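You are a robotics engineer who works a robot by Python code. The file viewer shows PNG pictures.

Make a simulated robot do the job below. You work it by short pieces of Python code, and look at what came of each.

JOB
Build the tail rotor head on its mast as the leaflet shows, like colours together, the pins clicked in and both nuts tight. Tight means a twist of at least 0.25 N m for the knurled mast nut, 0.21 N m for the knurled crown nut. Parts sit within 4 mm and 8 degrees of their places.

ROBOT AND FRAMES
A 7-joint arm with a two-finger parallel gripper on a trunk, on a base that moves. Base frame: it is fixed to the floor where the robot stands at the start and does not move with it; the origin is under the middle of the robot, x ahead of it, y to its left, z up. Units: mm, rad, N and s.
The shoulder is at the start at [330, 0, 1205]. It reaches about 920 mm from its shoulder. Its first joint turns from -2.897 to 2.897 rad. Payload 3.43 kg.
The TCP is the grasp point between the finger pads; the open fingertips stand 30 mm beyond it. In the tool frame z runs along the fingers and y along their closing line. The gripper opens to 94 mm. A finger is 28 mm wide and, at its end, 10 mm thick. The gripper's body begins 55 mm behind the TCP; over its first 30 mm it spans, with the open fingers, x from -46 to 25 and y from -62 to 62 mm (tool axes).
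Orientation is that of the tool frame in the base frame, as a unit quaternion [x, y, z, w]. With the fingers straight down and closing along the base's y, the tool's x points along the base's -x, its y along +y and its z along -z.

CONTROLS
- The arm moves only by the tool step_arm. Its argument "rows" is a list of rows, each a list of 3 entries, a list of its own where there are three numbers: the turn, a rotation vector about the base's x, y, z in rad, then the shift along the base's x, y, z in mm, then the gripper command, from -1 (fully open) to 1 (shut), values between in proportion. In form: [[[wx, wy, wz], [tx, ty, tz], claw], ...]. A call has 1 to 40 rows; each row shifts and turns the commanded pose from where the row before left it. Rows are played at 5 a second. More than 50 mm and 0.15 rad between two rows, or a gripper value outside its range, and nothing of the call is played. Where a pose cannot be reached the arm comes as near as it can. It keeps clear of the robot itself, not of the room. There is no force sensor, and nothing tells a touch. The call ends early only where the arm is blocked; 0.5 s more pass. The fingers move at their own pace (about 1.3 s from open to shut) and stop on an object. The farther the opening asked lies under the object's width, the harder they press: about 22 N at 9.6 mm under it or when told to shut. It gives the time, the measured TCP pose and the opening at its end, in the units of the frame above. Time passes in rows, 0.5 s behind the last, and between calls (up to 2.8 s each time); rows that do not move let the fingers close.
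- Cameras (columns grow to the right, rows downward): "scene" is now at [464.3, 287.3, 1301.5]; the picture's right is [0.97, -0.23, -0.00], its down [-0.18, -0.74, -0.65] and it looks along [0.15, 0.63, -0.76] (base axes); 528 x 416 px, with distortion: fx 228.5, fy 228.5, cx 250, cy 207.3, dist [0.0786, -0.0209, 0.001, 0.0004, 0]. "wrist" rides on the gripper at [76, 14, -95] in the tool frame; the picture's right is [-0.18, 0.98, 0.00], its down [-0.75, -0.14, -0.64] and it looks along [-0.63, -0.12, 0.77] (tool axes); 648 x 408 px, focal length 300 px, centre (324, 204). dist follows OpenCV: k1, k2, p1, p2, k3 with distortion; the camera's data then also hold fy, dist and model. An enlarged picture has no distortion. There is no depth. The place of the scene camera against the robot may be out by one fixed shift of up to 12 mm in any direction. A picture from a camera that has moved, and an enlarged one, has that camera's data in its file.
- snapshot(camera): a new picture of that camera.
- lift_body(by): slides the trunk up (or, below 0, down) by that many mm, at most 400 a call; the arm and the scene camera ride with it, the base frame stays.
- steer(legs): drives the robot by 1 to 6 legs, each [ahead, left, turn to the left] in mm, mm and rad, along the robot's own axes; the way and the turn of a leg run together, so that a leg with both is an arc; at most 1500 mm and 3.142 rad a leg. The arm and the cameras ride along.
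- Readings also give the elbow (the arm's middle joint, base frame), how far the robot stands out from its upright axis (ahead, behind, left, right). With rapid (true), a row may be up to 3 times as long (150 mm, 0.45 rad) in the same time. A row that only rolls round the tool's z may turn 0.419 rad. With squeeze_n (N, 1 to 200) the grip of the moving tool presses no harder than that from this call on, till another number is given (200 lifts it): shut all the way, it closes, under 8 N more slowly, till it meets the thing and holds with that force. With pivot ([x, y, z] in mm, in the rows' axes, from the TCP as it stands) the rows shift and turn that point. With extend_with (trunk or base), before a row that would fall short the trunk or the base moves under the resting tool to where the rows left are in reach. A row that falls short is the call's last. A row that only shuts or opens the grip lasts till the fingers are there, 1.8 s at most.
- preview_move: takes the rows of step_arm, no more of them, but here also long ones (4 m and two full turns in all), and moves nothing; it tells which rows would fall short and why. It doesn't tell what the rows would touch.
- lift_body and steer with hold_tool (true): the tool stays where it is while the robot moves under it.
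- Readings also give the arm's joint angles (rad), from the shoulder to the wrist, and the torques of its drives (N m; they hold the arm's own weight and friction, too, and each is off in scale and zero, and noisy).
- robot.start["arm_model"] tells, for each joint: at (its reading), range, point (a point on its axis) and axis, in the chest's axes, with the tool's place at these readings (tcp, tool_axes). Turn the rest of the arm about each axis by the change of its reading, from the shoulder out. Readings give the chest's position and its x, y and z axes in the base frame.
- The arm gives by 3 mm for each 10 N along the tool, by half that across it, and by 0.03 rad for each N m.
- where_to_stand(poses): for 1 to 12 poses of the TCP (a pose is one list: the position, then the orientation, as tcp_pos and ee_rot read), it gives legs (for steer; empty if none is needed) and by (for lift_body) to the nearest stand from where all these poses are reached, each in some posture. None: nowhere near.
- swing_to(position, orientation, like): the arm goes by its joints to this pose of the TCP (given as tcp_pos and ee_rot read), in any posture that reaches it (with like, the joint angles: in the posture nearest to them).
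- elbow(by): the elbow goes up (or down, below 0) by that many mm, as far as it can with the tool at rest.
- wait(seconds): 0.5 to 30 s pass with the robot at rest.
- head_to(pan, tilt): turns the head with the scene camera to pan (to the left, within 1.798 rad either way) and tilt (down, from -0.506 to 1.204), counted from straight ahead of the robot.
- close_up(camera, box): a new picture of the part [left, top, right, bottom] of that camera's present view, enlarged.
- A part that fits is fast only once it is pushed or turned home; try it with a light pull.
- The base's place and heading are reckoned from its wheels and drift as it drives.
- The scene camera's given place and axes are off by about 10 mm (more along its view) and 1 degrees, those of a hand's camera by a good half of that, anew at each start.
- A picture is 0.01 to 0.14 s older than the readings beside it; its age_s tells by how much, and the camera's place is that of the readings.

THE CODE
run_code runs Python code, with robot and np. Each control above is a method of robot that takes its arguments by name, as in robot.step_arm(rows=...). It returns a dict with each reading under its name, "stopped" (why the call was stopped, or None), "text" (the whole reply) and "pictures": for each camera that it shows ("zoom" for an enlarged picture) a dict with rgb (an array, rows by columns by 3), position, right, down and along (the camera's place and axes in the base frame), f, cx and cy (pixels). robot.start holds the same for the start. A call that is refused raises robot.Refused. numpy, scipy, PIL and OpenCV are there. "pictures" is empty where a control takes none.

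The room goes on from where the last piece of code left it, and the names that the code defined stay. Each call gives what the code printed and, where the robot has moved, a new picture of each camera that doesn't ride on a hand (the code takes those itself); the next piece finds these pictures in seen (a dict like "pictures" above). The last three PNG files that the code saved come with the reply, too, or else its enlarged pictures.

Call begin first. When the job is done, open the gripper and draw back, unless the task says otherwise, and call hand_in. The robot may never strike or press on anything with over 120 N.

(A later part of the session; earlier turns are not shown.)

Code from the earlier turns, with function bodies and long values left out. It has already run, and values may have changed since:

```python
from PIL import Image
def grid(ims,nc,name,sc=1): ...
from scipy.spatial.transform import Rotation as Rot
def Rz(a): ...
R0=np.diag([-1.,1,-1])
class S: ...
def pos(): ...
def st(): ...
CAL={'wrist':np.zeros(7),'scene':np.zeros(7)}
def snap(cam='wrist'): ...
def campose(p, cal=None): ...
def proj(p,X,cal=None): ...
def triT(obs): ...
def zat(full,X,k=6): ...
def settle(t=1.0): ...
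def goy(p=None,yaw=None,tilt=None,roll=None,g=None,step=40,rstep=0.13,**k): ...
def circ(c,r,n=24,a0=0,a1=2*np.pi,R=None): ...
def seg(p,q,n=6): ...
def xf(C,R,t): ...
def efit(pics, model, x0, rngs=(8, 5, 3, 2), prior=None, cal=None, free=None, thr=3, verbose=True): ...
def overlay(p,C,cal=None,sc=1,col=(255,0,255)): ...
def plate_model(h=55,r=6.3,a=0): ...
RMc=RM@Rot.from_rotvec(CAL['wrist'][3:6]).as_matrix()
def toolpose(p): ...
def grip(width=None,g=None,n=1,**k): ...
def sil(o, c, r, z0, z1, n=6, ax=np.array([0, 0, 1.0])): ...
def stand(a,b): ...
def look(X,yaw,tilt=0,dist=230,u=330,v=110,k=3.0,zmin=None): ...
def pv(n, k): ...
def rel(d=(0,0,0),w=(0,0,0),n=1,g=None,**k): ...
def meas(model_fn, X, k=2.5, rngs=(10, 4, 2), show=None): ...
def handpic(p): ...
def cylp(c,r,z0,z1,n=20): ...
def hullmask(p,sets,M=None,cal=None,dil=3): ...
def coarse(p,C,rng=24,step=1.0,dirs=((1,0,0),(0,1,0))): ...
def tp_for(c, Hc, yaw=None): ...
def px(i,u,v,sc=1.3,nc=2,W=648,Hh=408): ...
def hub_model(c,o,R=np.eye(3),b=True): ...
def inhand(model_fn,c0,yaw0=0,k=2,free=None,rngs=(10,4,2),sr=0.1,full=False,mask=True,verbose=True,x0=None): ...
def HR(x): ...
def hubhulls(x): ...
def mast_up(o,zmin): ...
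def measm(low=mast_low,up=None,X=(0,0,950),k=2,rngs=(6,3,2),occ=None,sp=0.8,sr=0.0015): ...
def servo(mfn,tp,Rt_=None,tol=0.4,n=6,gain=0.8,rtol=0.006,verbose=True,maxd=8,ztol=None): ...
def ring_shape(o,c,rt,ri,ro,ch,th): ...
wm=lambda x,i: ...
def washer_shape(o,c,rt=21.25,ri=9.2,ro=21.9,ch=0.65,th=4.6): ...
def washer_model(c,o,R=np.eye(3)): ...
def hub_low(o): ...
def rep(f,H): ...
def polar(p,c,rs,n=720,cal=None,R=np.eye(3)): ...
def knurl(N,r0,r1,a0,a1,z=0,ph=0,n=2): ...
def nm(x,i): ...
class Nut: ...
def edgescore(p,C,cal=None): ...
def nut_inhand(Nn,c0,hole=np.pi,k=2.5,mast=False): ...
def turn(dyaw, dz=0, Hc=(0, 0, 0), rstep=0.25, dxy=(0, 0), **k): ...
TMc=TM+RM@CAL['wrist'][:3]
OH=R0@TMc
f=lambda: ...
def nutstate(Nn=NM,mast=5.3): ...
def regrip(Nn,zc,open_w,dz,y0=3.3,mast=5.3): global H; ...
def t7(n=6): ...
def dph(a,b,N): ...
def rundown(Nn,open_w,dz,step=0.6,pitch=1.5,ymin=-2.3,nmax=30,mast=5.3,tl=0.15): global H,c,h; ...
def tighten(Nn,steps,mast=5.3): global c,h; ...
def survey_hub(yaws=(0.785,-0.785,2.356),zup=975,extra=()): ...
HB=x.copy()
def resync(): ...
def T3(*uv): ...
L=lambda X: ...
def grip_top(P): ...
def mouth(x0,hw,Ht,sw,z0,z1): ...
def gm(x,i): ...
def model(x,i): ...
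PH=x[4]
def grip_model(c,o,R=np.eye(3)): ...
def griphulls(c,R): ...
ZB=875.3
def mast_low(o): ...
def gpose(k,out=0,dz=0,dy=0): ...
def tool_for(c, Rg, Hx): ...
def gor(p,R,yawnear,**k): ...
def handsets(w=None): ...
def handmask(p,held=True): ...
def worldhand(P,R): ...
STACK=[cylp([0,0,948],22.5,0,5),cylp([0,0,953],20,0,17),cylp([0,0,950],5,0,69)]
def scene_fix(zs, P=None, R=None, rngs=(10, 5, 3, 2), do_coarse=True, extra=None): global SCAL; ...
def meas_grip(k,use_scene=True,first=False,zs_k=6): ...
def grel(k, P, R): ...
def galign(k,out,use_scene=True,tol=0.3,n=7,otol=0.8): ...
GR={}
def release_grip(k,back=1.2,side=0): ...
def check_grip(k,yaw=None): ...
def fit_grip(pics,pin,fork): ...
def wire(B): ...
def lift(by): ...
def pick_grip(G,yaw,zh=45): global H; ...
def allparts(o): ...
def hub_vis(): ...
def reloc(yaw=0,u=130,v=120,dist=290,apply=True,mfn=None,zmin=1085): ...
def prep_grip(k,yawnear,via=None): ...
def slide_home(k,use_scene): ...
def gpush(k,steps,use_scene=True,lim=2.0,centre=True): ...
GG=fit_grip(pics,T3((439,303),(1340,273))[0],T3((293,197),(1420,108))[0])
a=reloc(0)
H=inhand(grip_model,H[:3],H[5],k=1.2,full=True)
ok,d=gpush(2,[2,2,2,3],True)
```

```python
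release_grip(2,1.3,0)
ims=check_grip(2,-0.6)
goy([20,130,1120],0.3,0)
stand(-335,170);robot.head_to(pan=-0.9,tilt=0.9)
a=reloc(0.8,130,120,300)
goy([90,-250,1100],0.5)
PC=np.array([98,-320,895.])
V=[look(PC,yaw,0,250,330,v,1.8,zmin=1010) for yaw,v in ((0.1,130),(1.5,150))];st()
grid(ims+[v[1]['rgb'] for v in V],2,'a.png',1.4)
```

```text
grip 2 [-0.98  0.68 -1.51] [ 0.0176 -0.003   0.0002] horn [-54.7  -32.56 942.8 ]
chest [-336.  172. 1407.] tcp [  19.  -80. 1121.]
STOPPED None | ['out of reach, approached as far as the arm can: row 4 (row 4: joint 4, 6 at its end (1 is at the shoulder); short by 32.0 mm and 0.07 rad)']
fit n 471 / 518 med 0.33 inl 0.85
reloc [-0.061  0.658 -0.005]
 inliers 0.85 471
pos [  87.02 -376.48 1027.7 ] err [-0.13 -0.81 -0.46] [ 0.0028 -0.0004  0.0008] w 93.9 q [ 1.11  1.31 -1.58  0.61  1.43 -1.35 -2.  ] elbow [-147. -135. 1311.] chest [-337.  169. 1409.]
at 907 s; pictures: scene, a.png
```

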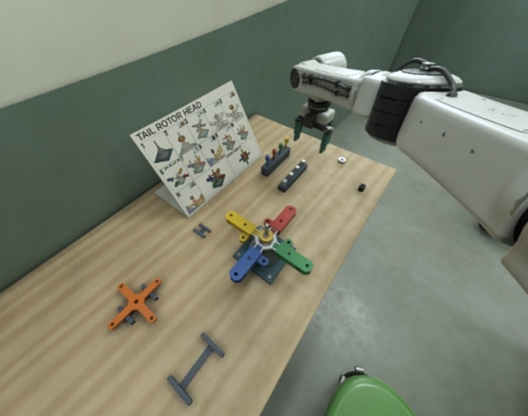

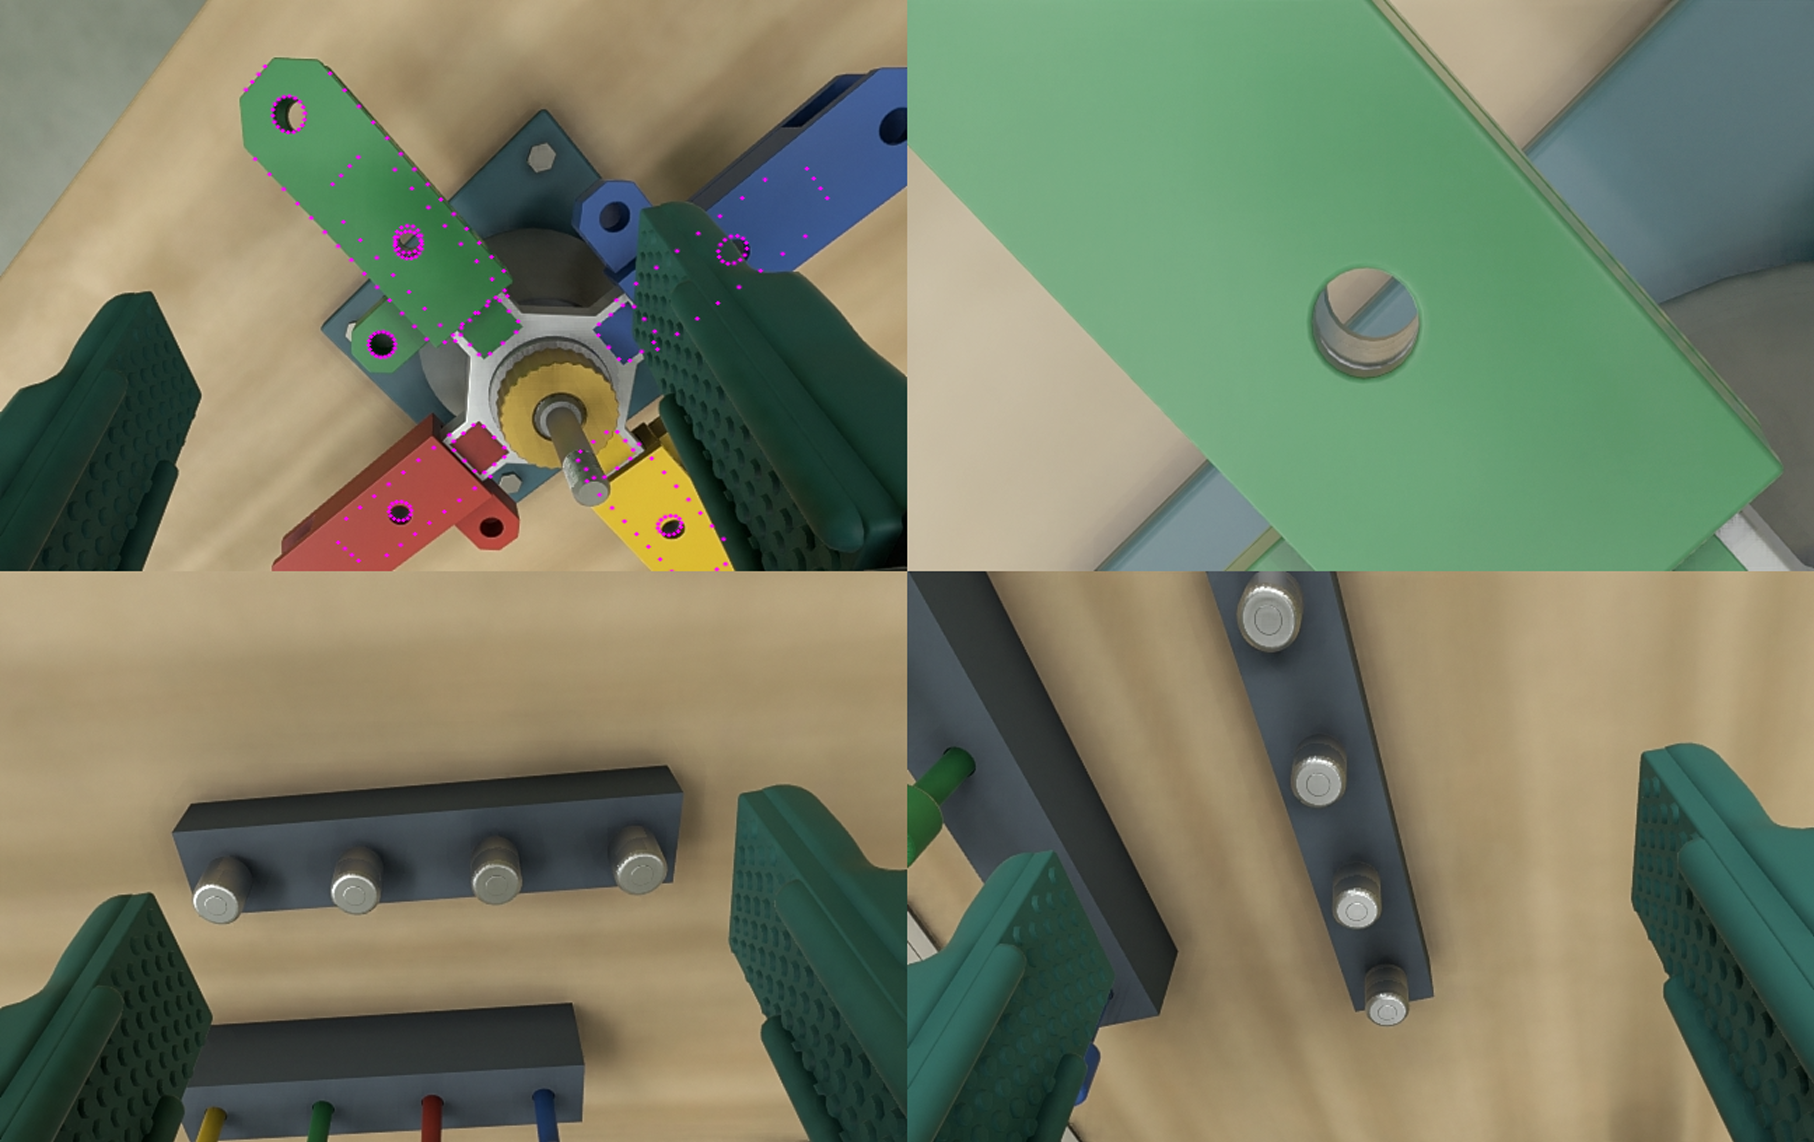

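```python
pics=[None,None]+[v[1] for v in V]
PIN=[triT([(pics[2],*px(2,*a_,1.4)),(pics[3],*px(3,*b_,1.4))]) for a_,b_ in [((641,873),(1387,1011)),((496,884),(1356,911)),((355,893),(1318,783)),((217,903),(1268,620))]];print(PIN)
PIN=[p[0] for p in PIN]
print('rack corners',triT([(pics[2],*px(2,683,792,1.4)),(pics[3],*px(3,1433,997,1.4))]))
V=[look(PIN[0]-[0,0,6],yaw,tilt,170,330,120,6) for yaw,tilt in ((1.5,-0.3),(0.0,0),(-1.3,-0.35))];st()
grid([v[1]['rgb'] for v in V],2,'a.png',1.4)
```

```text
[(array([ 103.03, -261.91,  905.01]), [0.06, 0.06]), (array([ 103.08, -307.1 ,  905.31]), [0.11, 0.11]), (array([ 102.98, -352.19,  904.48]), [0.01, 0.01]), (array([ 102.97, -397.23,  904.6 ]), [0.09, 0.09])]
rack corners (array([  87.29, -245.79,  883.34]), [0.18, 0.18])
pos [  92.69 -236.01  966.  ] err [-1.07  0.36  1.14] [0.0007 0.0019 0.0039] w 93.9 q [ 1.41  0.8  -1.46  1.5   0.46 -1.51  1.33] elbow [-257.  -89. 1156.] chest [-338.  169. 1409.]
at 917 s; pictures: scene, a.png
```

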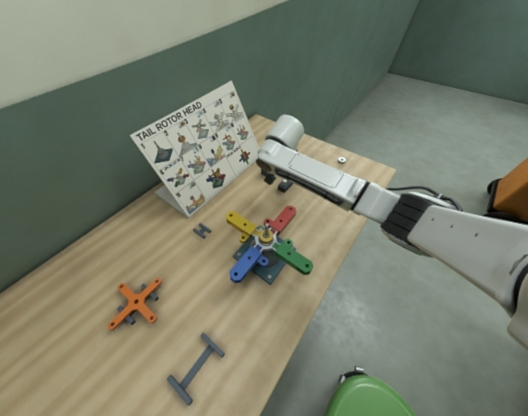

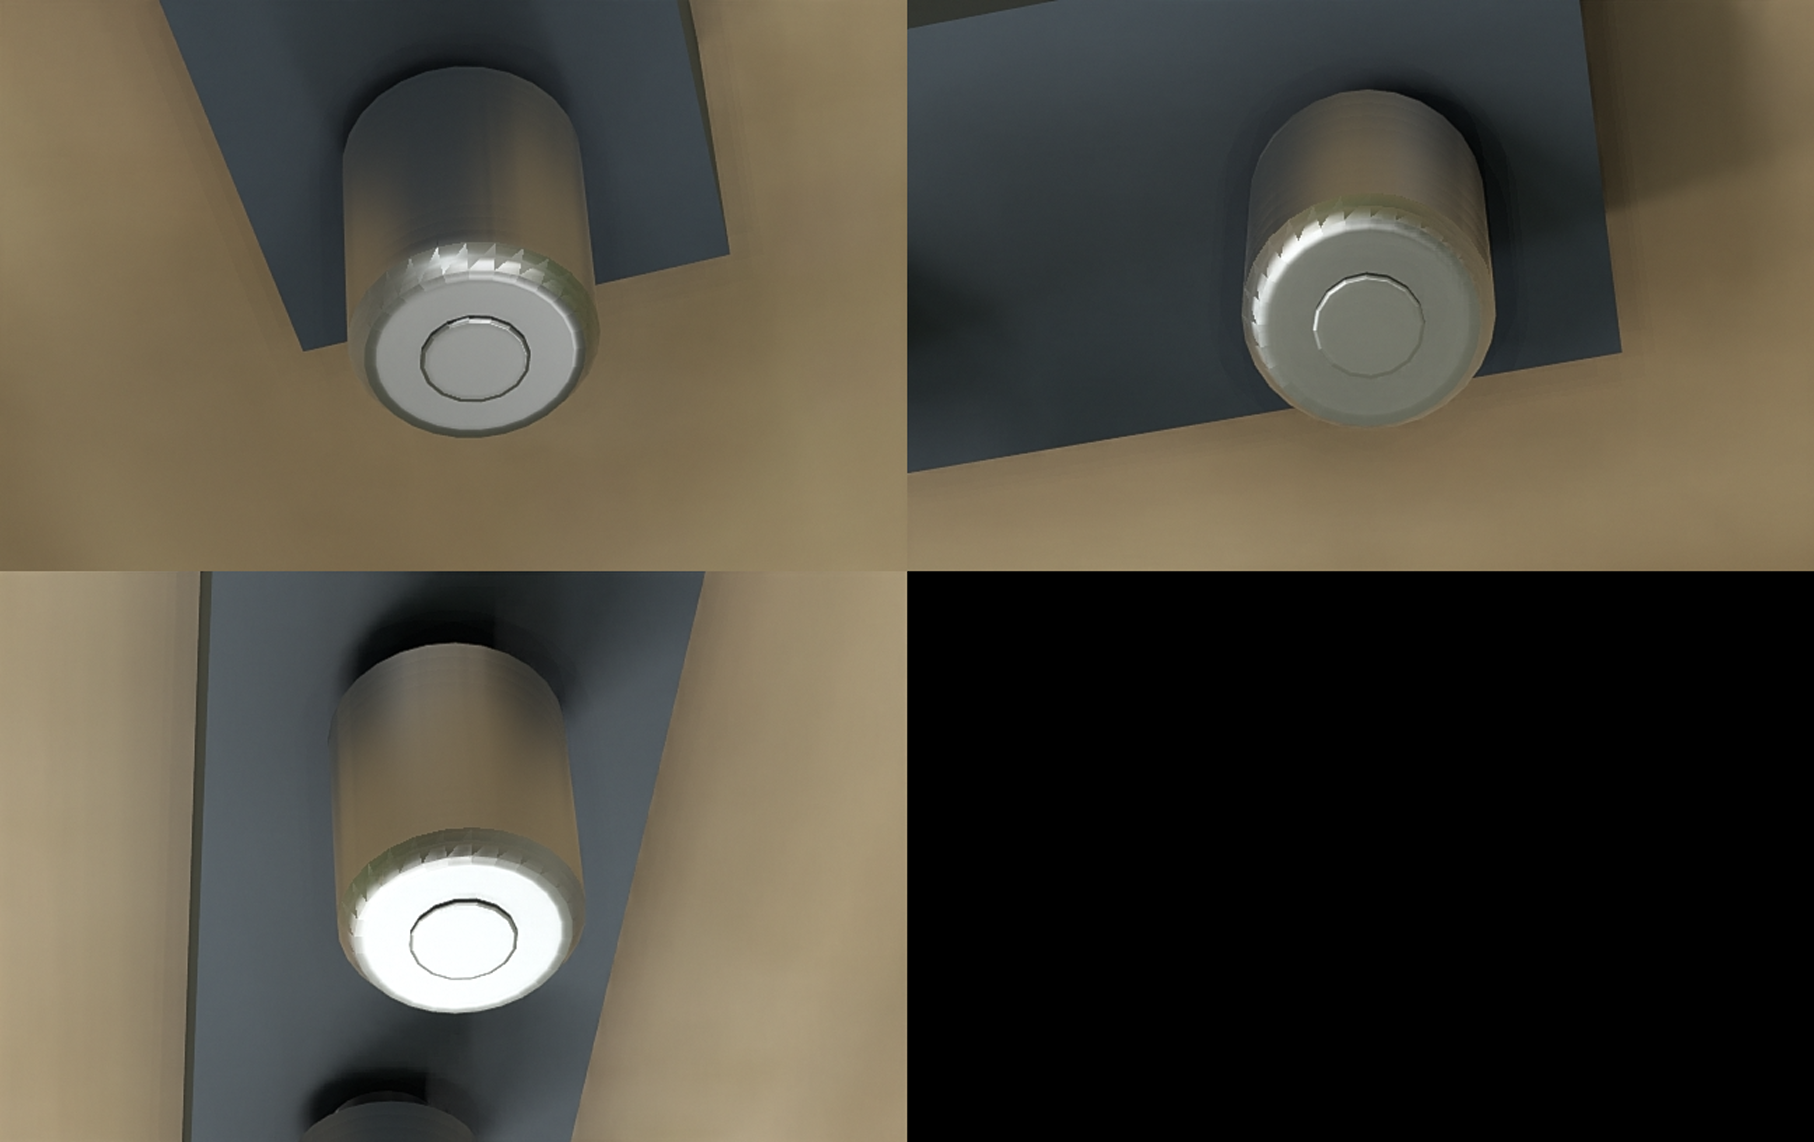

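```python
goy(pos()+[0,0,50],0,0)
pics=[v[1] for v in V]
def head_shape(ol,rb,rh,hb,ring=True):
    an=np.arctan2(ol[1],ol[0])
    C=[sil(ol,[0,0,0],rh,-hb+1,-2.5,8),circ([0,0,-hb],rh,14,an-1.3,an+1.3)]
    if ring: C.append(circ([0,0,0],rb,20))
    return np.vstack(C)
X,e=T3((475,359),(1369,326),(464,939));print(X,e)
cf,pr=pv(3,6)
pm=lambda x,i:xf(head_shape(campose(pics[i])[0]-x[:3],*x[3:6]),np.eye(3),x[:3])
x=efit(pics,pm,np.r_[X,3.4,8,18,np.zeros(9)],rngs=(14,6,3,2),cal=cf,prior=pr,thr=1);print(x.round(2));PINH=x[3:6].copy();PIN[0]=x[:3].copy()
grid([overlay(pics[i],pm(x,i),cf(x,i)) for i in range(3)],3,'a.png')
```

```text
[ 102.57 -261.76  905.75] [0.39, 0.26, 0.53]
fit n 150 / 150 med 0.21 inl 0.93
[ 102.52 -261.6   905.76    3.51    7.99   18.19   -0.21    0.36   -0.19   -0.01    0.12    0.16   -0.43   -0.33    0.08]
at 920 s; pictures: scene, a.png
```

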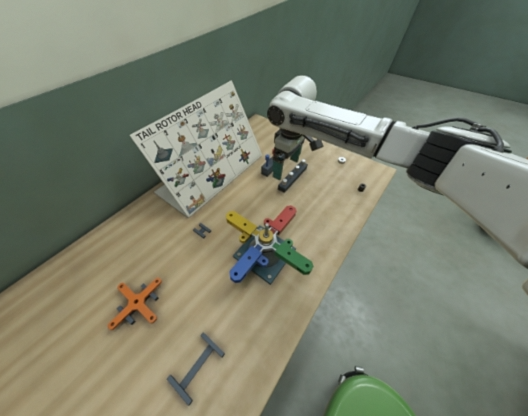

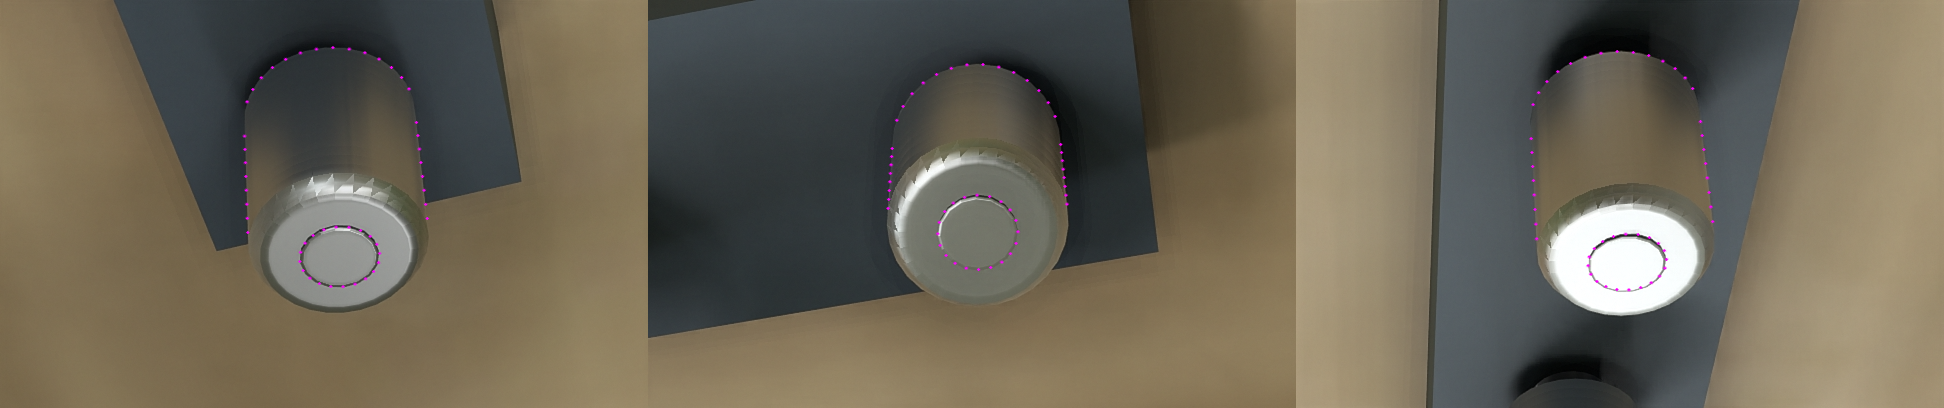

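```python
def head_model(c,o,R=np.eye(3)): return xf(head_shape(R.T@(o-np.array(c)),*PINH),R,np.array(c))
def pick_pin(c,model,dz,yaw=np.pi/2,ow=34,wr=(13,17),k=4,hover=22):
    c=np.array(c,float)
    assert goy(c+[0,0,dz+70],yaw,0,0,g=1-2*ow/94.2);resync();assert goy(c+[0,0,dz+hover],step=20);settle(0.5)
    # find it afresh
    w=snap();z=zat(w,c,3);d=coarse(z,model(c,campose(z)[0]),5,0.5);c=c+d;print('found at',c.round(1))
    f=lambda:meas(model,c,k,rngs=(16,8,4,2))
    servo(f,c+[0,0,dz+hover],tol=0.6,ztol=2,n=4);assert np.abs(servo.e).max()<2.5
    assert rel([0,0,-hover+1],n=3);settle(0.5)
    servo(f,c+[0,0,dz],tol=0.45,ztol=1.0,n=5);pick_pin.a=meas.img;assert np.abs(servo.e).max()<2
    grip(0);settle(0.5);print('w',S.w);assert wr[0]<S.w<wr[1]
pick_pin(PIN[0],head_model,15)
rel([0,0,12],n=4);rel([0,0,30],n=5);settle(0.5);print(S.w)
w=snap();z=zat(handpic(w),[0,0,-36],4.5);Hz=handpic(z)
s=snap('scene');zs=zat(s,pos()-[0,0,30],6)
grid([pick_pin.a,z['rgb'],zs['rgb']],3,'a.png')
```

```text
found at [ 103.5 -260.6  905.8]
 servo [1.69 0.02 1.29] [-2.5  0.5 -0.3] read [2.8 1.8 0.4] cmd [1. 1. 0.] n 50 in 0.98
 servo [ 0.65 -0.59 -0.34] [-1.  -0.5 -0.4] read [ 2.3  0.6 -0.6] cmd [-0.4  1.  -1. ] n 50 in 0.98
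 servo [-0.03  0.33 -0.97] [-0.5  1.2 -1.2] read [ 1.3  1.1 -2.4] cmd [-0.9  1.5 -1. ] n 50 in 0.98
 servo [ 0.09  0.05 -1.69] [-2.3 -0.7 -2.5] read [ 2.   1.8 -2.8] cmd [-0.9  1.5 -2. ] n 50 in 0.94
 servo [-0.11 -0.3  -0.65] [-1.7 -0.6 -0.9] read [ 0.1  1.2 -1.8] cmd [-0.9  1.5 -0.7] n 50 in 0.94
w 14.7
14.7
at 934 s; pictures: scene, a.png
```

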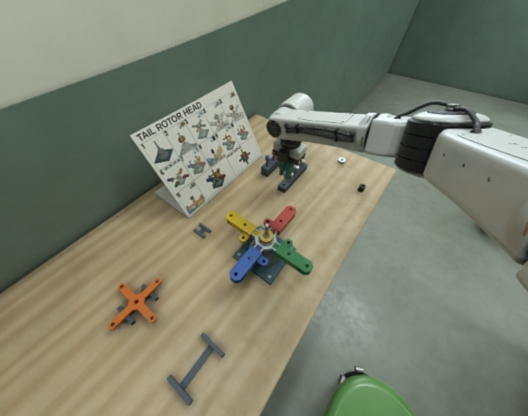

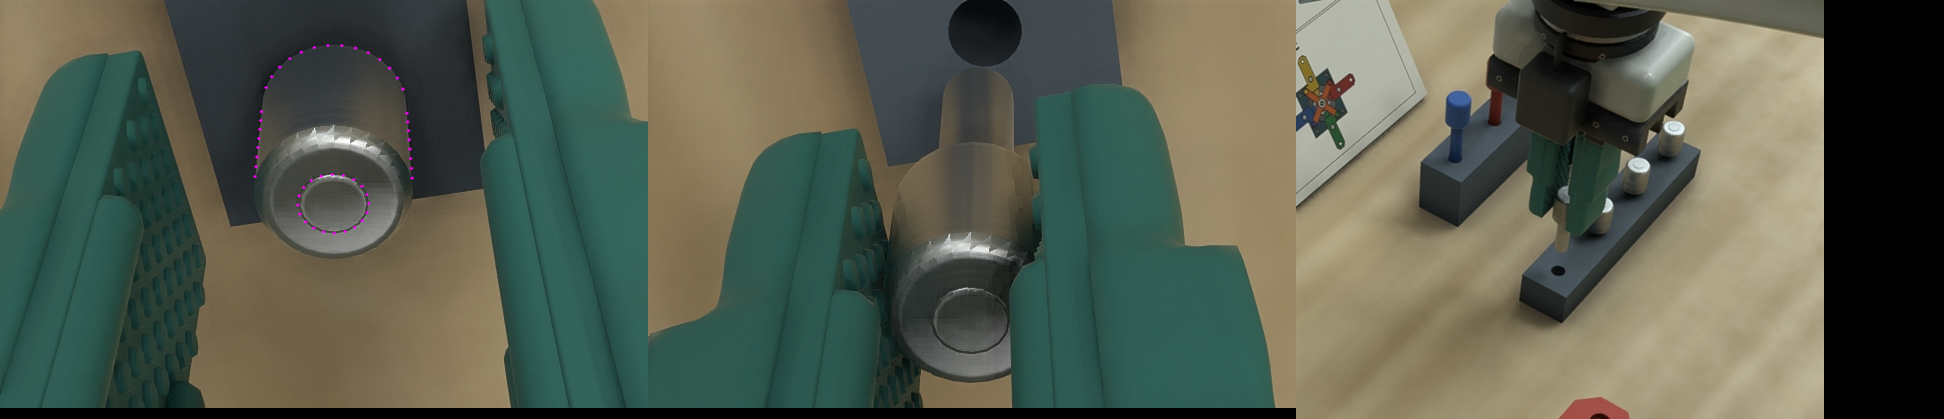

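```python
def pin_shape(ol,L,rs=4.0,head=True,z0=None):
    an=np.arctan2(ol[1],ol[0]);z0=PINH[2]+7 if z0 is None else z0
    C=[sil(ol,[0,0,0],rs,-L+2,-z0,12),circ([0,0,-L+1],rs,10,an-1.1,an+1.1)]
    if head: C.append(head_shape(ol,*PINH))
    return np.vstack(C)
goy([90,-200,1100],np.pi/2);goy([110,60,1180],0.5)
robot.head_to(pan=-0.9,tilt=0.7)
SV=[]
for yaw in (0.55,0.55+np.pi/2,0.55-np.pi/2):
    goy([110,60,1180],yaw);settle(0.5);w=snap();P,R=toolpose(w);s=snap('scene');SV.append((zat(s,P-[0,0,40],6),P,R))
print(campose(s)[0])
grid([v[0]['rgb'][130:330,164:364] for v in SV],3,'a.png',3)
```

```text
[-159.92632554  270.59694034 1526.42841485]
at 949 s; pictures: scene, a.png
```

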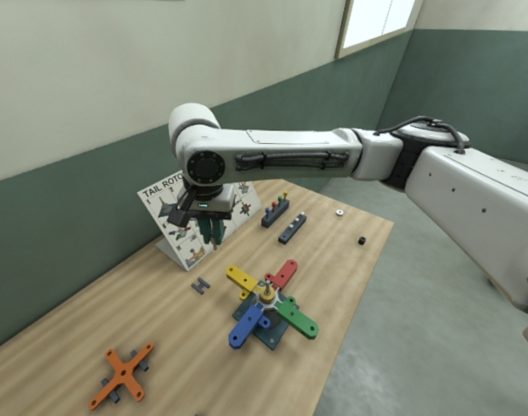

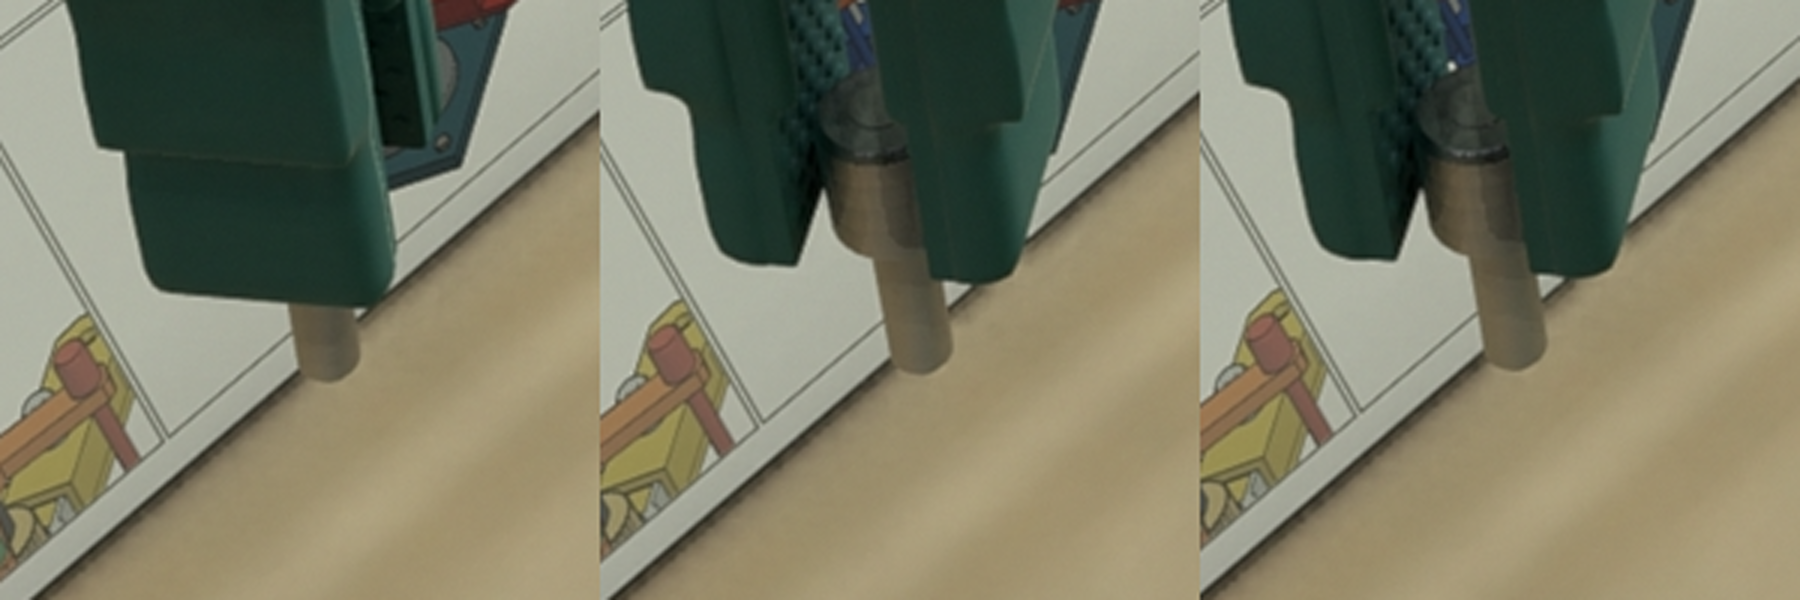

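```python
goy([110,60,1150],0.5);settle(0.5)
w=snap();z0=zat(handpic(w),[0,0,-36],4.5);z=handpic(z0);z['mask']=handmask(z0,False)['mask']
pics=[z]+[v[0] for v in SV]
for zs,P,R in SV:
    zs['mask']=None
    C=xf(pin_shape((R@R0).T@(campose(zs)[0]-P),43),R@R0,P+R@R0@[0,0,-15.5]);Rg=campose(zs)[1]
    FC=xf(np.vstack([seg([-13,s*(S.w/2+0.5),-30],[13,s*(S.w/2+0.5),-30],8) for s in(-1,1)]),R@R0,P)
    zs['d']=None
# start values for the scene shifts from the tip's pixel
tips=[(328/3+164,355/3+130),((921-600)/3+164,348/3+130),((1515-1200)/3+164,344/3+130)]
sh=[]
for (zs,P,R),t in zip(SV,tips):
    X=P+R@R0@[0,0,-57.5];o,Rc,f_=campose(zs);d=(proj(zs,X)[0]-t)/f_*((X-o)@Rc[:,2]);sh+=list(d)
def calp(x,i): return None if i==0 else CAL['scene']+np.r_[x[7+2*(i-1):9+2*(i-1)],0,0,0,0,0]
def pm(x,i):
    Rp=Rot.from_rotvec([x[3],x[4],0]).as_matrix()
    if i==0: return xf(pin_shape(Rp.T@(OH-x[:3]),x[5],x[6]),Rp,x[:3])
    zs,P,R=SV[i-1];Rh=R@R0;return xf(pin_shape((Rh@Rp).T@(campose(zs)[0]-P-Rh@x[:3]),x[5],x[6]),Rh@Rp,P+Rh@x[:3])
x0=np.r_[0,0,-15.5,0,0,43,4,sh]
for i,(zs,P,R) in enumerate(SV):
    Rh=R@R0;o=Rh.T@(campose(zs)[0]-P);zs['mask']=hullmask(zs,[h@Rh.T+P for j,h in enumerate(handsets()) if (j>=2)==(o[1]>0)],cal=calp(x0,i+1),dil=1)
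x=efit(pics,pm,x0,rngs=(10,5,3,2),cal=calp,prior=lambda x:np.r_[x[3:5]/0.03,(x[2]+15.5)/0.7]*0.5,thr=0.8);print(x.round(3))
grid([overlay(z,pm(x,0),sc=1.5)[:600,200:800]]+[overlay(pics[i],pm(x,i),calp(x,i),3)[390:990,492:1092] for i in (1,2)],3,'a.png');PINX=x
```

```text
fit n 176 / 336 med 0.23 inl 0.91
[ -0.152  -0.074 -15.363   0.007  -0.     44.879   3.977  -0.439  -0.333   0.162   0.3     0.438   1.18 ]
at 953 s; pictures: scene, a.png
```

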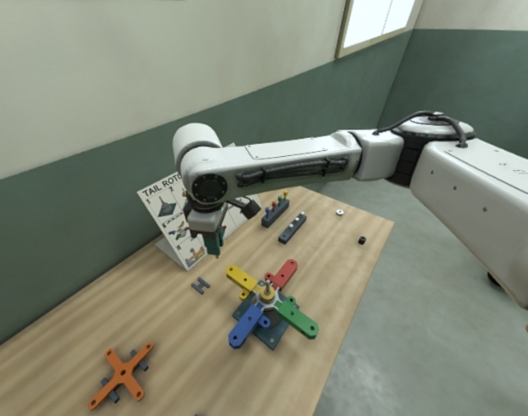

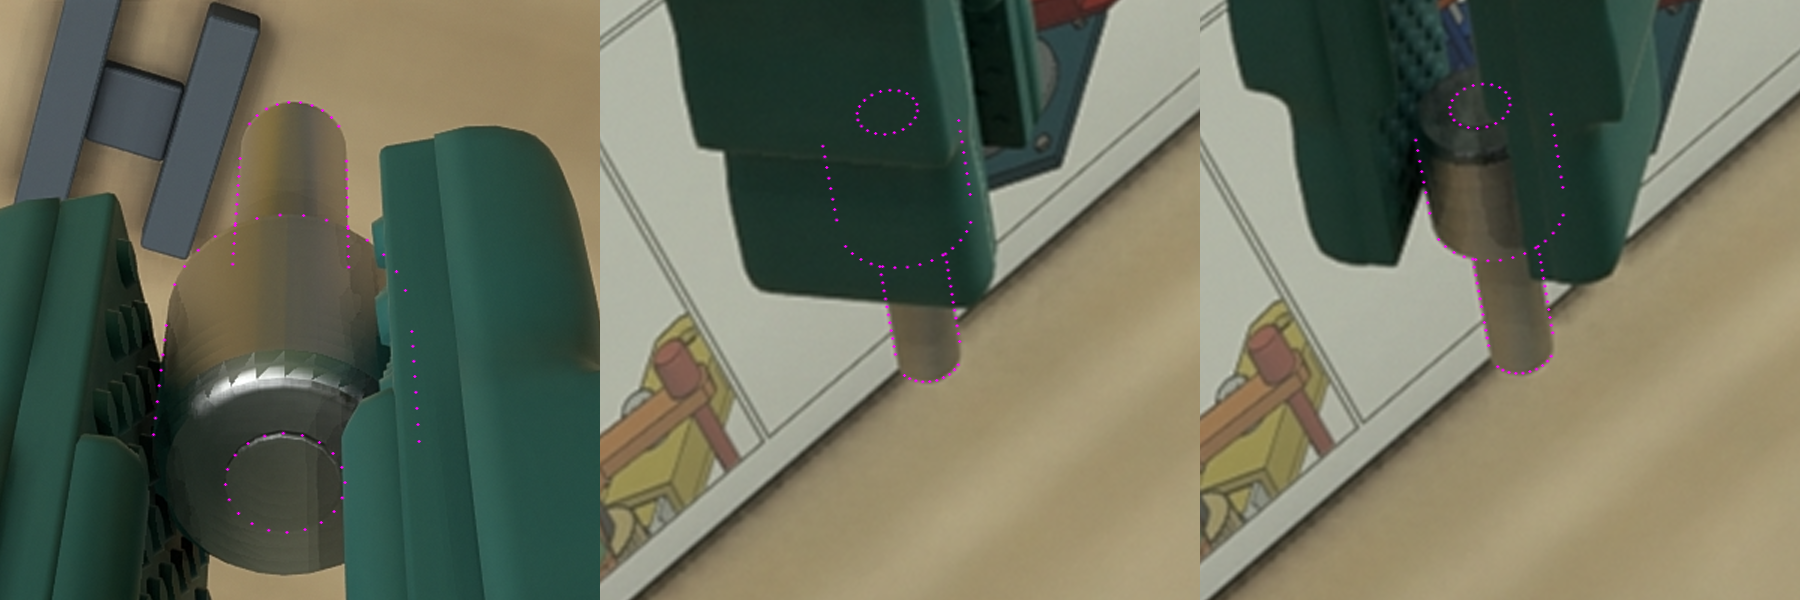

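```python
PL_=45.0
def pin_model(c,o,R=np.eye(3)): return xf(pin_shape(R.T@(o-np.array(c)),PL_,3.98),R,np.array(c))
def pinhulls(x,L=45,rs=4.2): return [cylp([0,0,0],8.2,-18.4,0)@HR(x).T+x[:3],cylp([0,0,0],rs,-L,0)@HR(x).T+x[:3]]
def pin_inhand(c0,model=pin_model,k=4.5,zc=-20,x0=None):
    w=snap();z0=zat(handpic(w),np.array(c0)+[0,0,zc],k);z=handpic(z0);z['mask']=handmask(z0,False)['mask']
    x0=np.r_[c0,0,0] if x0 is None else np.array(x0[:5]);m=lambda x,i:model(x[:3],OH,HR(np.r_[x,0]))
    x=efit([z],m,x0,rngs=(12,6,3,2),prior=lambda x:np.r_[(x[:3]-x0[:3])/[1.5,1,1],(x[3:5]-x0[3:5])/0.02]*0.5,thr=0.8,verbose=False)
    pin_inhand.img=overlay(z,m(x,0));return np.r_[x,0]
H=np.r_[PINX[:5],0];S.held=pinhulls(H)
def tipH(H,L): return H[:3]+HR(H)@[0,0,-L]
def hubhole(k): return HB[:3]+Rz(HB[5]+k*np.pi/2)@[75.03,0,0]
def measg(k,k_=1.8):
    w=handmask(snap());X=GR[k][:3];z=handmask(zat(w,X,k_));P,R=toolpose(w)
    for p in (w,z): hullmask(p,STACK+S.extra,p['mask'])
    x0=np.r_[X,GR[k][5]];m=lambda x,i:grip_model(x[:3],None,Rz(x[3]))
    x=efit([z,w],m,x0,rngs=(12,6,3,2),verbose=False,prior=lambda x:(x-x0)/[2,2,1.2,.02]*0.5,thr=1.5)
    measg.img=overlay(z,m(x,0));measg.x=x-x0;measg.w=w
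    return P-(x[:3]-X),R
S.extra=[]
for k in GR: GR[k][2]=952.9;GR[k][3:5]=0
def pin_over(k,yaw):
    tip=tipH(H,PL_);tgt=np.r_[(GR[k][:2]+hubhole(k)[:2])/2,952.9];print('holes',GR[k][:2].round(2),hubhole(k)[:2].round(2))
    assert goy(tp_for(tgt+[0,0,80],tip,yaw),yaw,0,0);resync();assert goy(tp_for(tgt+[0,0,12],tip),step=20);settle(0.5)
    servo(lambda:measg(k),tp_for(tgt+[0,0,12],tip),tol=0.7,ztol=3,n=3);assert np.abs(servo.e).max()<3.5
    rel([0,0,servo.e[2]-9.5],n=2);settle(0.5)
    servo(lambda:measg(k),tp_for(tgt+[0,0,2.5],tip),tol=0.3,ztol=1.2,n=8,rtol=0.008);return tgt
robot.head_to(pan=-0.9,tilt=0.9)
goy([100,20,1110],np.pi)
tgt=pin_over(0,np.pi)
w=measg.w;grid([measg.img,zat(w,tgt+[0,0,5],6)['rgb']],2,'a.png',1.4)
```

```text
holes [74.37 -0.19] [74.68 -0.69]
 servo [0.37 0.6  0.48] [ 0.7 -2.9  5.2] read [-0.2  0.8  2.3] cmd [-0. -0.  0.] n 72 in 0.97
 servo [-0.09  1.01 -0.94] [ 0.9 -4.7  3.2] read [-0.9  0.7  0.2] cmd [-0.  -0.  -0.5] n 52 in 0.98
 servo [ 0.16  0.3  -0.07] [ 1.6 -4.5  4.6] read [-1.5 -0.5  1.7] cmd [-0.  -0.8  0.3] n 47 in 1.0
at 963 s; pictures: scene, a.png
```

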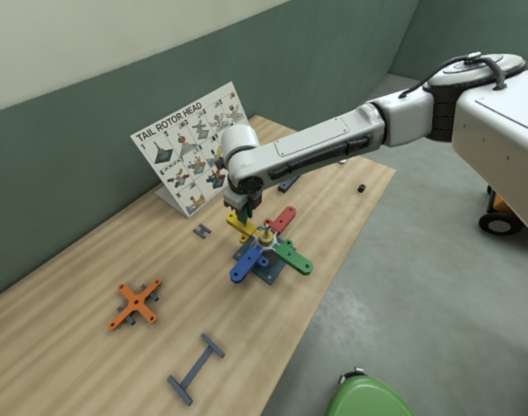

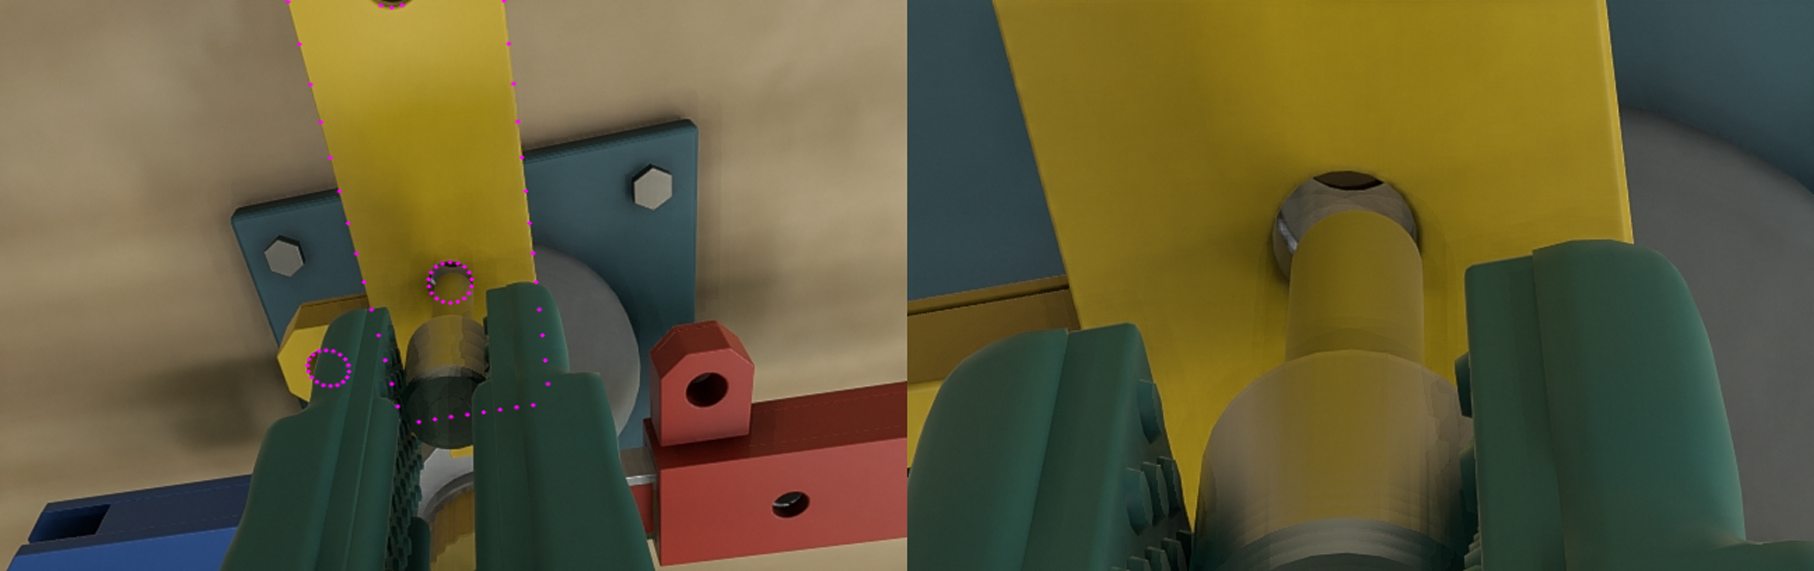

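```python
def descend(mf,tip,tgt,steps,lim=3.0,slip=None,centre=0.5):
    P,R=mf();d=P+R@R0@tip-tgt;exp=d[2];ok=True
    for s_ in steps:
        corr=np.where((np.abs(d[:2])>0.3)&(np.abs(d[:2])<1.5),-d[:2]*centre,0)
        rel(np.r_[corr,-s_],n=max(2,int(s_/2)));exp-=s_
        P,R=mf();d=P+R@R0@tip-tgt;h=slip() if slip else H
        print('  exp %.1f'%exp,d.round(2),'slip',(h[:5]-H[:5]).round(2),'tau',S.tau.round(1),'n',len(efit.r))
        if d[2]-exp>lim or h[2]-H[2]>1.2: ok=False;print('  held up');break
    descend.exp=exp;return ok,d
sl=lambda:pin_inhand(H[:3],lambda c,o,R:head_model(c,o,R),zc=-8,x0=H)
ok,d=descend(lambda:measg(0),tipH(H,PL_),tgt,[2,2,2,3,4,4,4,3,2,2,2],slip=sl)
grid([measg.img,pin_inhand.img],2,'a.png',1.4)
```

```text
exp 0.6 [ 0.02 -0.54 -0.16] slip [ 0.09 -0.01 -0.06 -0.    0.01] tau [ 0.1 19.5  8.3  0.6 -1.1  0.1 -0. ] n 24
  exp -1.4 [-0.44 -0.78 -1.27] slip [ 0.15 -0.02 -0.15 -0.    0.01] tau [ 1.3 19.4  7.6  0.1 -1.  -0.2 -0. ] n 26
  exp -3.4 [-0.42  0.33 -3.73] slip [ 0.05  0.    0.01 -0.    0.01] tau [ 0.1 19.4  7.8  1.3 -1.  -0.1  0. ] n 24
  exp -6.4 [-0.09  0.39 -6.89] slip [-0.03  0.02  0.15 -0.    0.  ] tau [-0.3 18.9  8.   0.5 -1.   0.1  0. ] n 23
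  exp -10.4 [  0.1    0.3  -10.19] slip [ 0.19 -0.02 -0.23 -0.    0.01] tau [-0.1 18.2  7.1  0.3 -1.1  0.2 -0. ] n 25
  exp -14.4 [  0.05   0.21 -14.14] slip [ 0.14 -0.02 -0.14 -0.    0.01] tau [ 1.8 19.3  7.4  0.  -1.2 -0.4 -0.1] n 25
  exp -18.4 [  0.07   0.2  -16.37] slip [ 0.21 -0.03 -0.25 -0.    0.01] tau [ 0.1 18.1  6.5 -0.2 -1.1 -0.1  0. ] n 26
  exp -21.4 [  0.08   0.08 -17.61] slip [ 0.24 -0.02 -0.24 -0.01  0.01] tau [ 0.3 17.8  5.8 -0.2 -0.9  0.   0. ] n 25
  held up
at 968 s; pictures: scene, a.png
```

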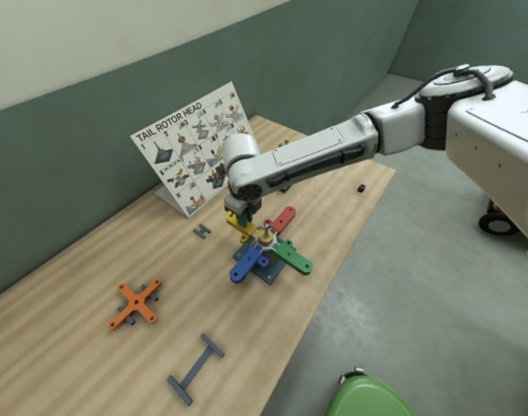

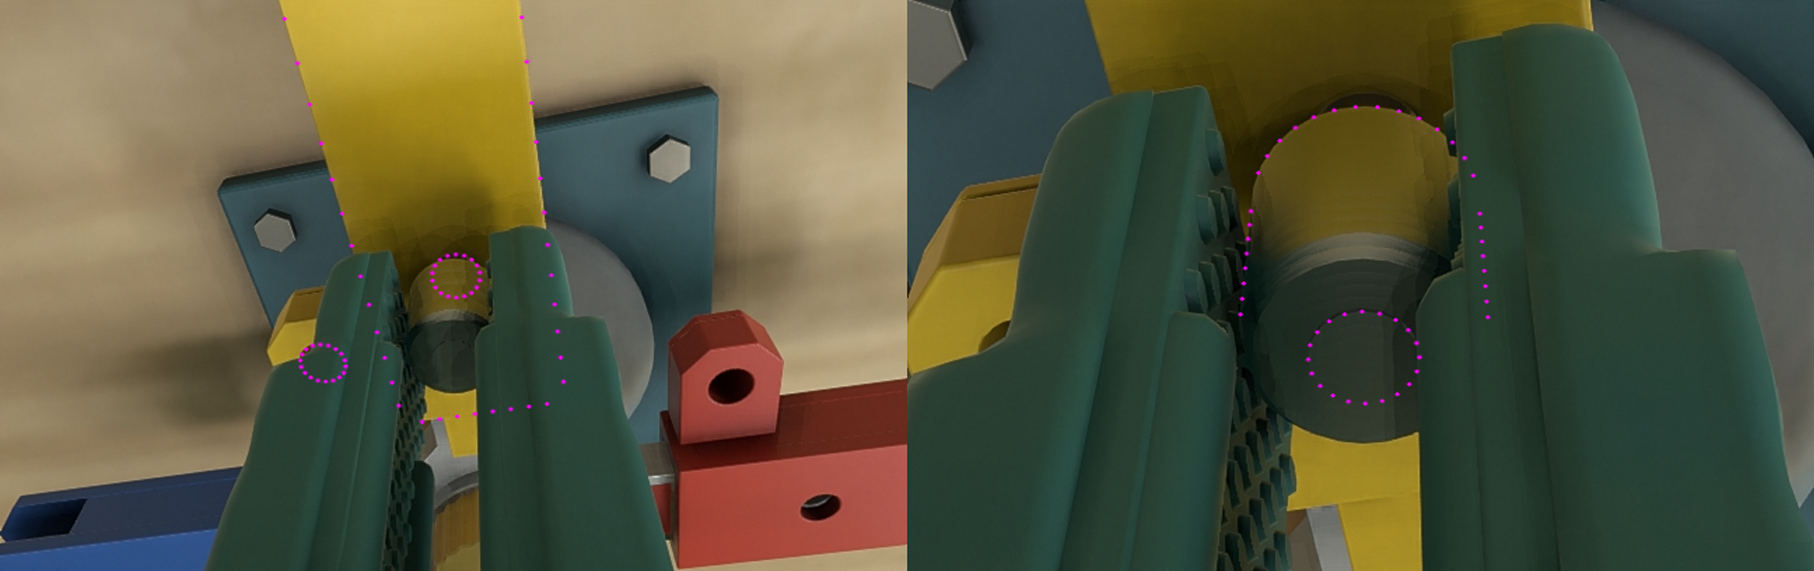

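```python
def measall(X=None,k=1.4,rngs=(10,5,3,2)):
    w=handmask(snap());z=handmask(zat(w,pos()-[0,0,45] if X is None else X,k));pics=[];Cs=[]
    Cg=np.vstack([grip_model(GR[j][:3],None,HR(GR[j])) for j in GR]);Cp=plate_model(PH,6.06,0)+[0,0,ZB,0,0,0]
    for p in (z,w):
        hullmask(p,STACK+S.extra,p['mask']);q=dict(p);q['mask']=hullmask(p,S.placed+hubhulls(HB)+[np.vstack([cylp([0,0,872],49,0,0),cylp([0,0,921],30,0,0)])],p['mask'].copy())
        pics+=[p,q];Cs+=[Cg,Cp]
    c0=CAL['wrist']
    x=efit(pics,lambda x,i:Cs[i],np.zeros(6),rngs=rngs,prior=lambda x:np.r_[x[:3]/1.2,x[3:]/0.0015]*0.5,cal=lambda x,i:c0+np.r_[x,0],verbose=False,thr=1.5)
    c=c0+np.r_[x,0];o,R,f_=campose(z,c);Rt_=R@RMc.T
    measall.img=overlay(z,np.vstack([Cg,Cp]),c);measall.c=c;measall.w=w;measall.z=z;measall.x=x
    return o-Rt_@TMc,Rt_
ok,d=descend(measall,tipH(H,PL_),tgt,[1.5,1.5,1.5,1.5],lim=5,slip=sl,centre=0)
grid([measall.img,pin_inhand.img],2,'a.png',1.4)
```

```text
exp -19.0 [  0.01  -0.47 -19.79] slip [ 0.33 -0.04 -0.38 -0.01  0.01] tau [-0.1 16.7  5.7  0.1 -0.7  0.2  0. ] n 25
  exp -20.5 [  0.04  -0.49 -20.84] slip [ 0.31 -0.02 -0.36 -0.01  0.01] tau [ 0.1 17.8  6.  -0.1 -1.   0.2 -0. ] n 23
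  exp -22.0 [  0.03  -0.49 -22.59] slip [ 0.32 -0.02 -0.38 -0.01  0.01] tau [ 0.1 17.8  6.8 -0.5 -1.   0.2 -0. ] n 25
  exp -23.5 [ -0.01  -0.49 -24.72] slip [ 0.35 -0.05 -0.42 -0.01  0.01] tau [ 0.1 16.7  5.5  0.1 -0.8  0.3  0. ] n 25
at 971 s; pictures: scene, a.png
```

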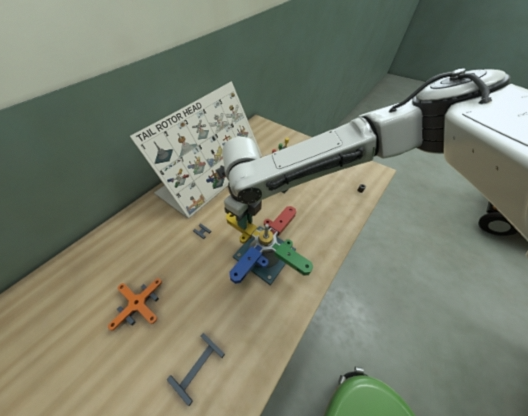

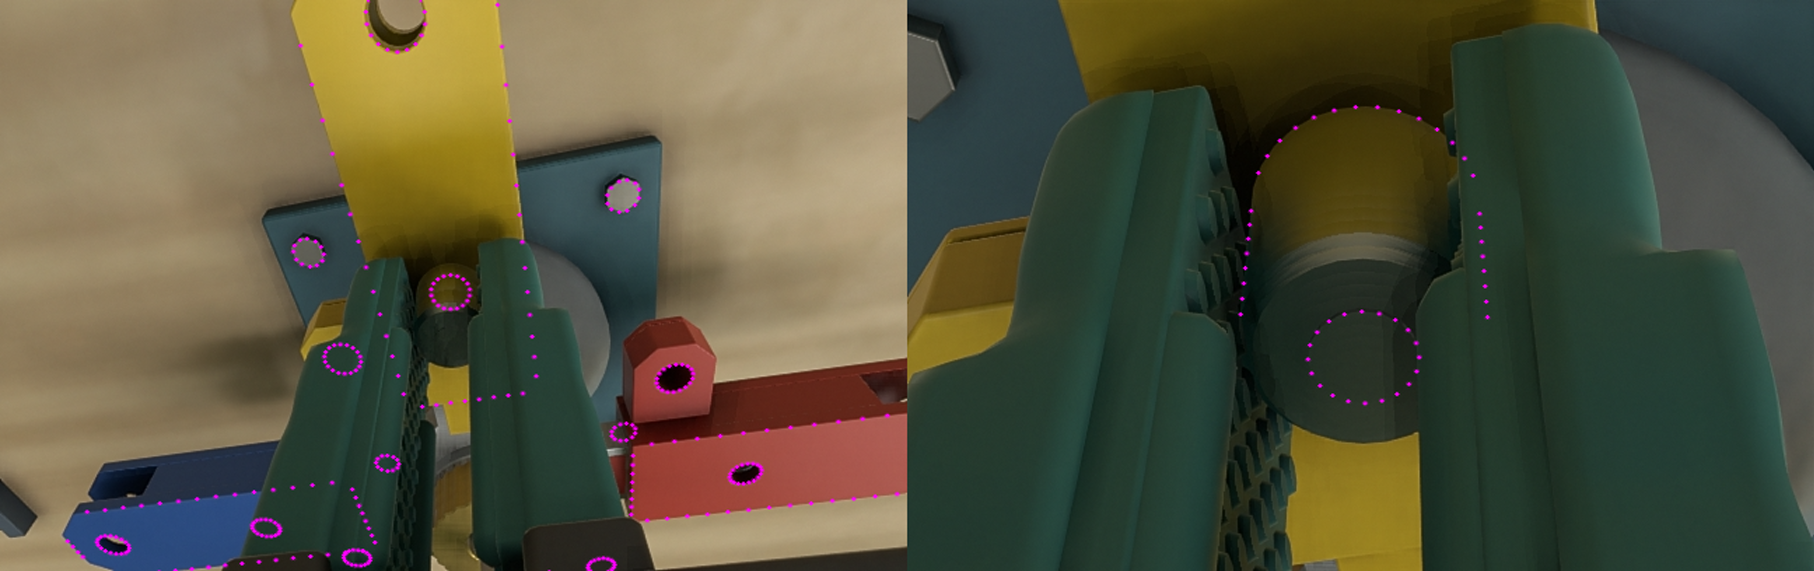

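```python
ok,d=descend(measall,tipH(H,PL_),tgt,[1.5,1.5,1.5,1.5,1.5],lim=4.5,slip=sl,centre=0)
grid([measall.img,pin_inhand.img],2,'a.png',1.4)
```

```text
exp -26.2 [ -0.04  -0.5  -26.47] slip [ 0.45 -0.05 -0.59 -0.01  0.01] tau [ 0.4 17.5  5.9 -0.1 -1.2  0.3  0. ] n 25
  exp -27.7 [ -0.01  -0.5  -26.53] slip [ 0.26 -0.01 -0.28 -0.01  0.01] tau [ 0.2 16.5  5.2  0.2 -0.7  0.4  0. ] n 26
  exp -29.2 [  0.01  -0.52 -26.58] slip [ 0.46 -0.05 -0.57 -0.01  0.01] tau [-0.5 14.8  3.8 -0.5 -0.5  0.7  0. ] n 25
  exp -30.7 [  0.25  -0.54 -28.13] slip [ 0.4   0.03  1.37 -0.01  0.  ] tau [-0.4 14.5  3.9 -0.4 -0.4  0.5 -0. ] n 25
  held up
at 973 s; pictures: scene, a.png
```

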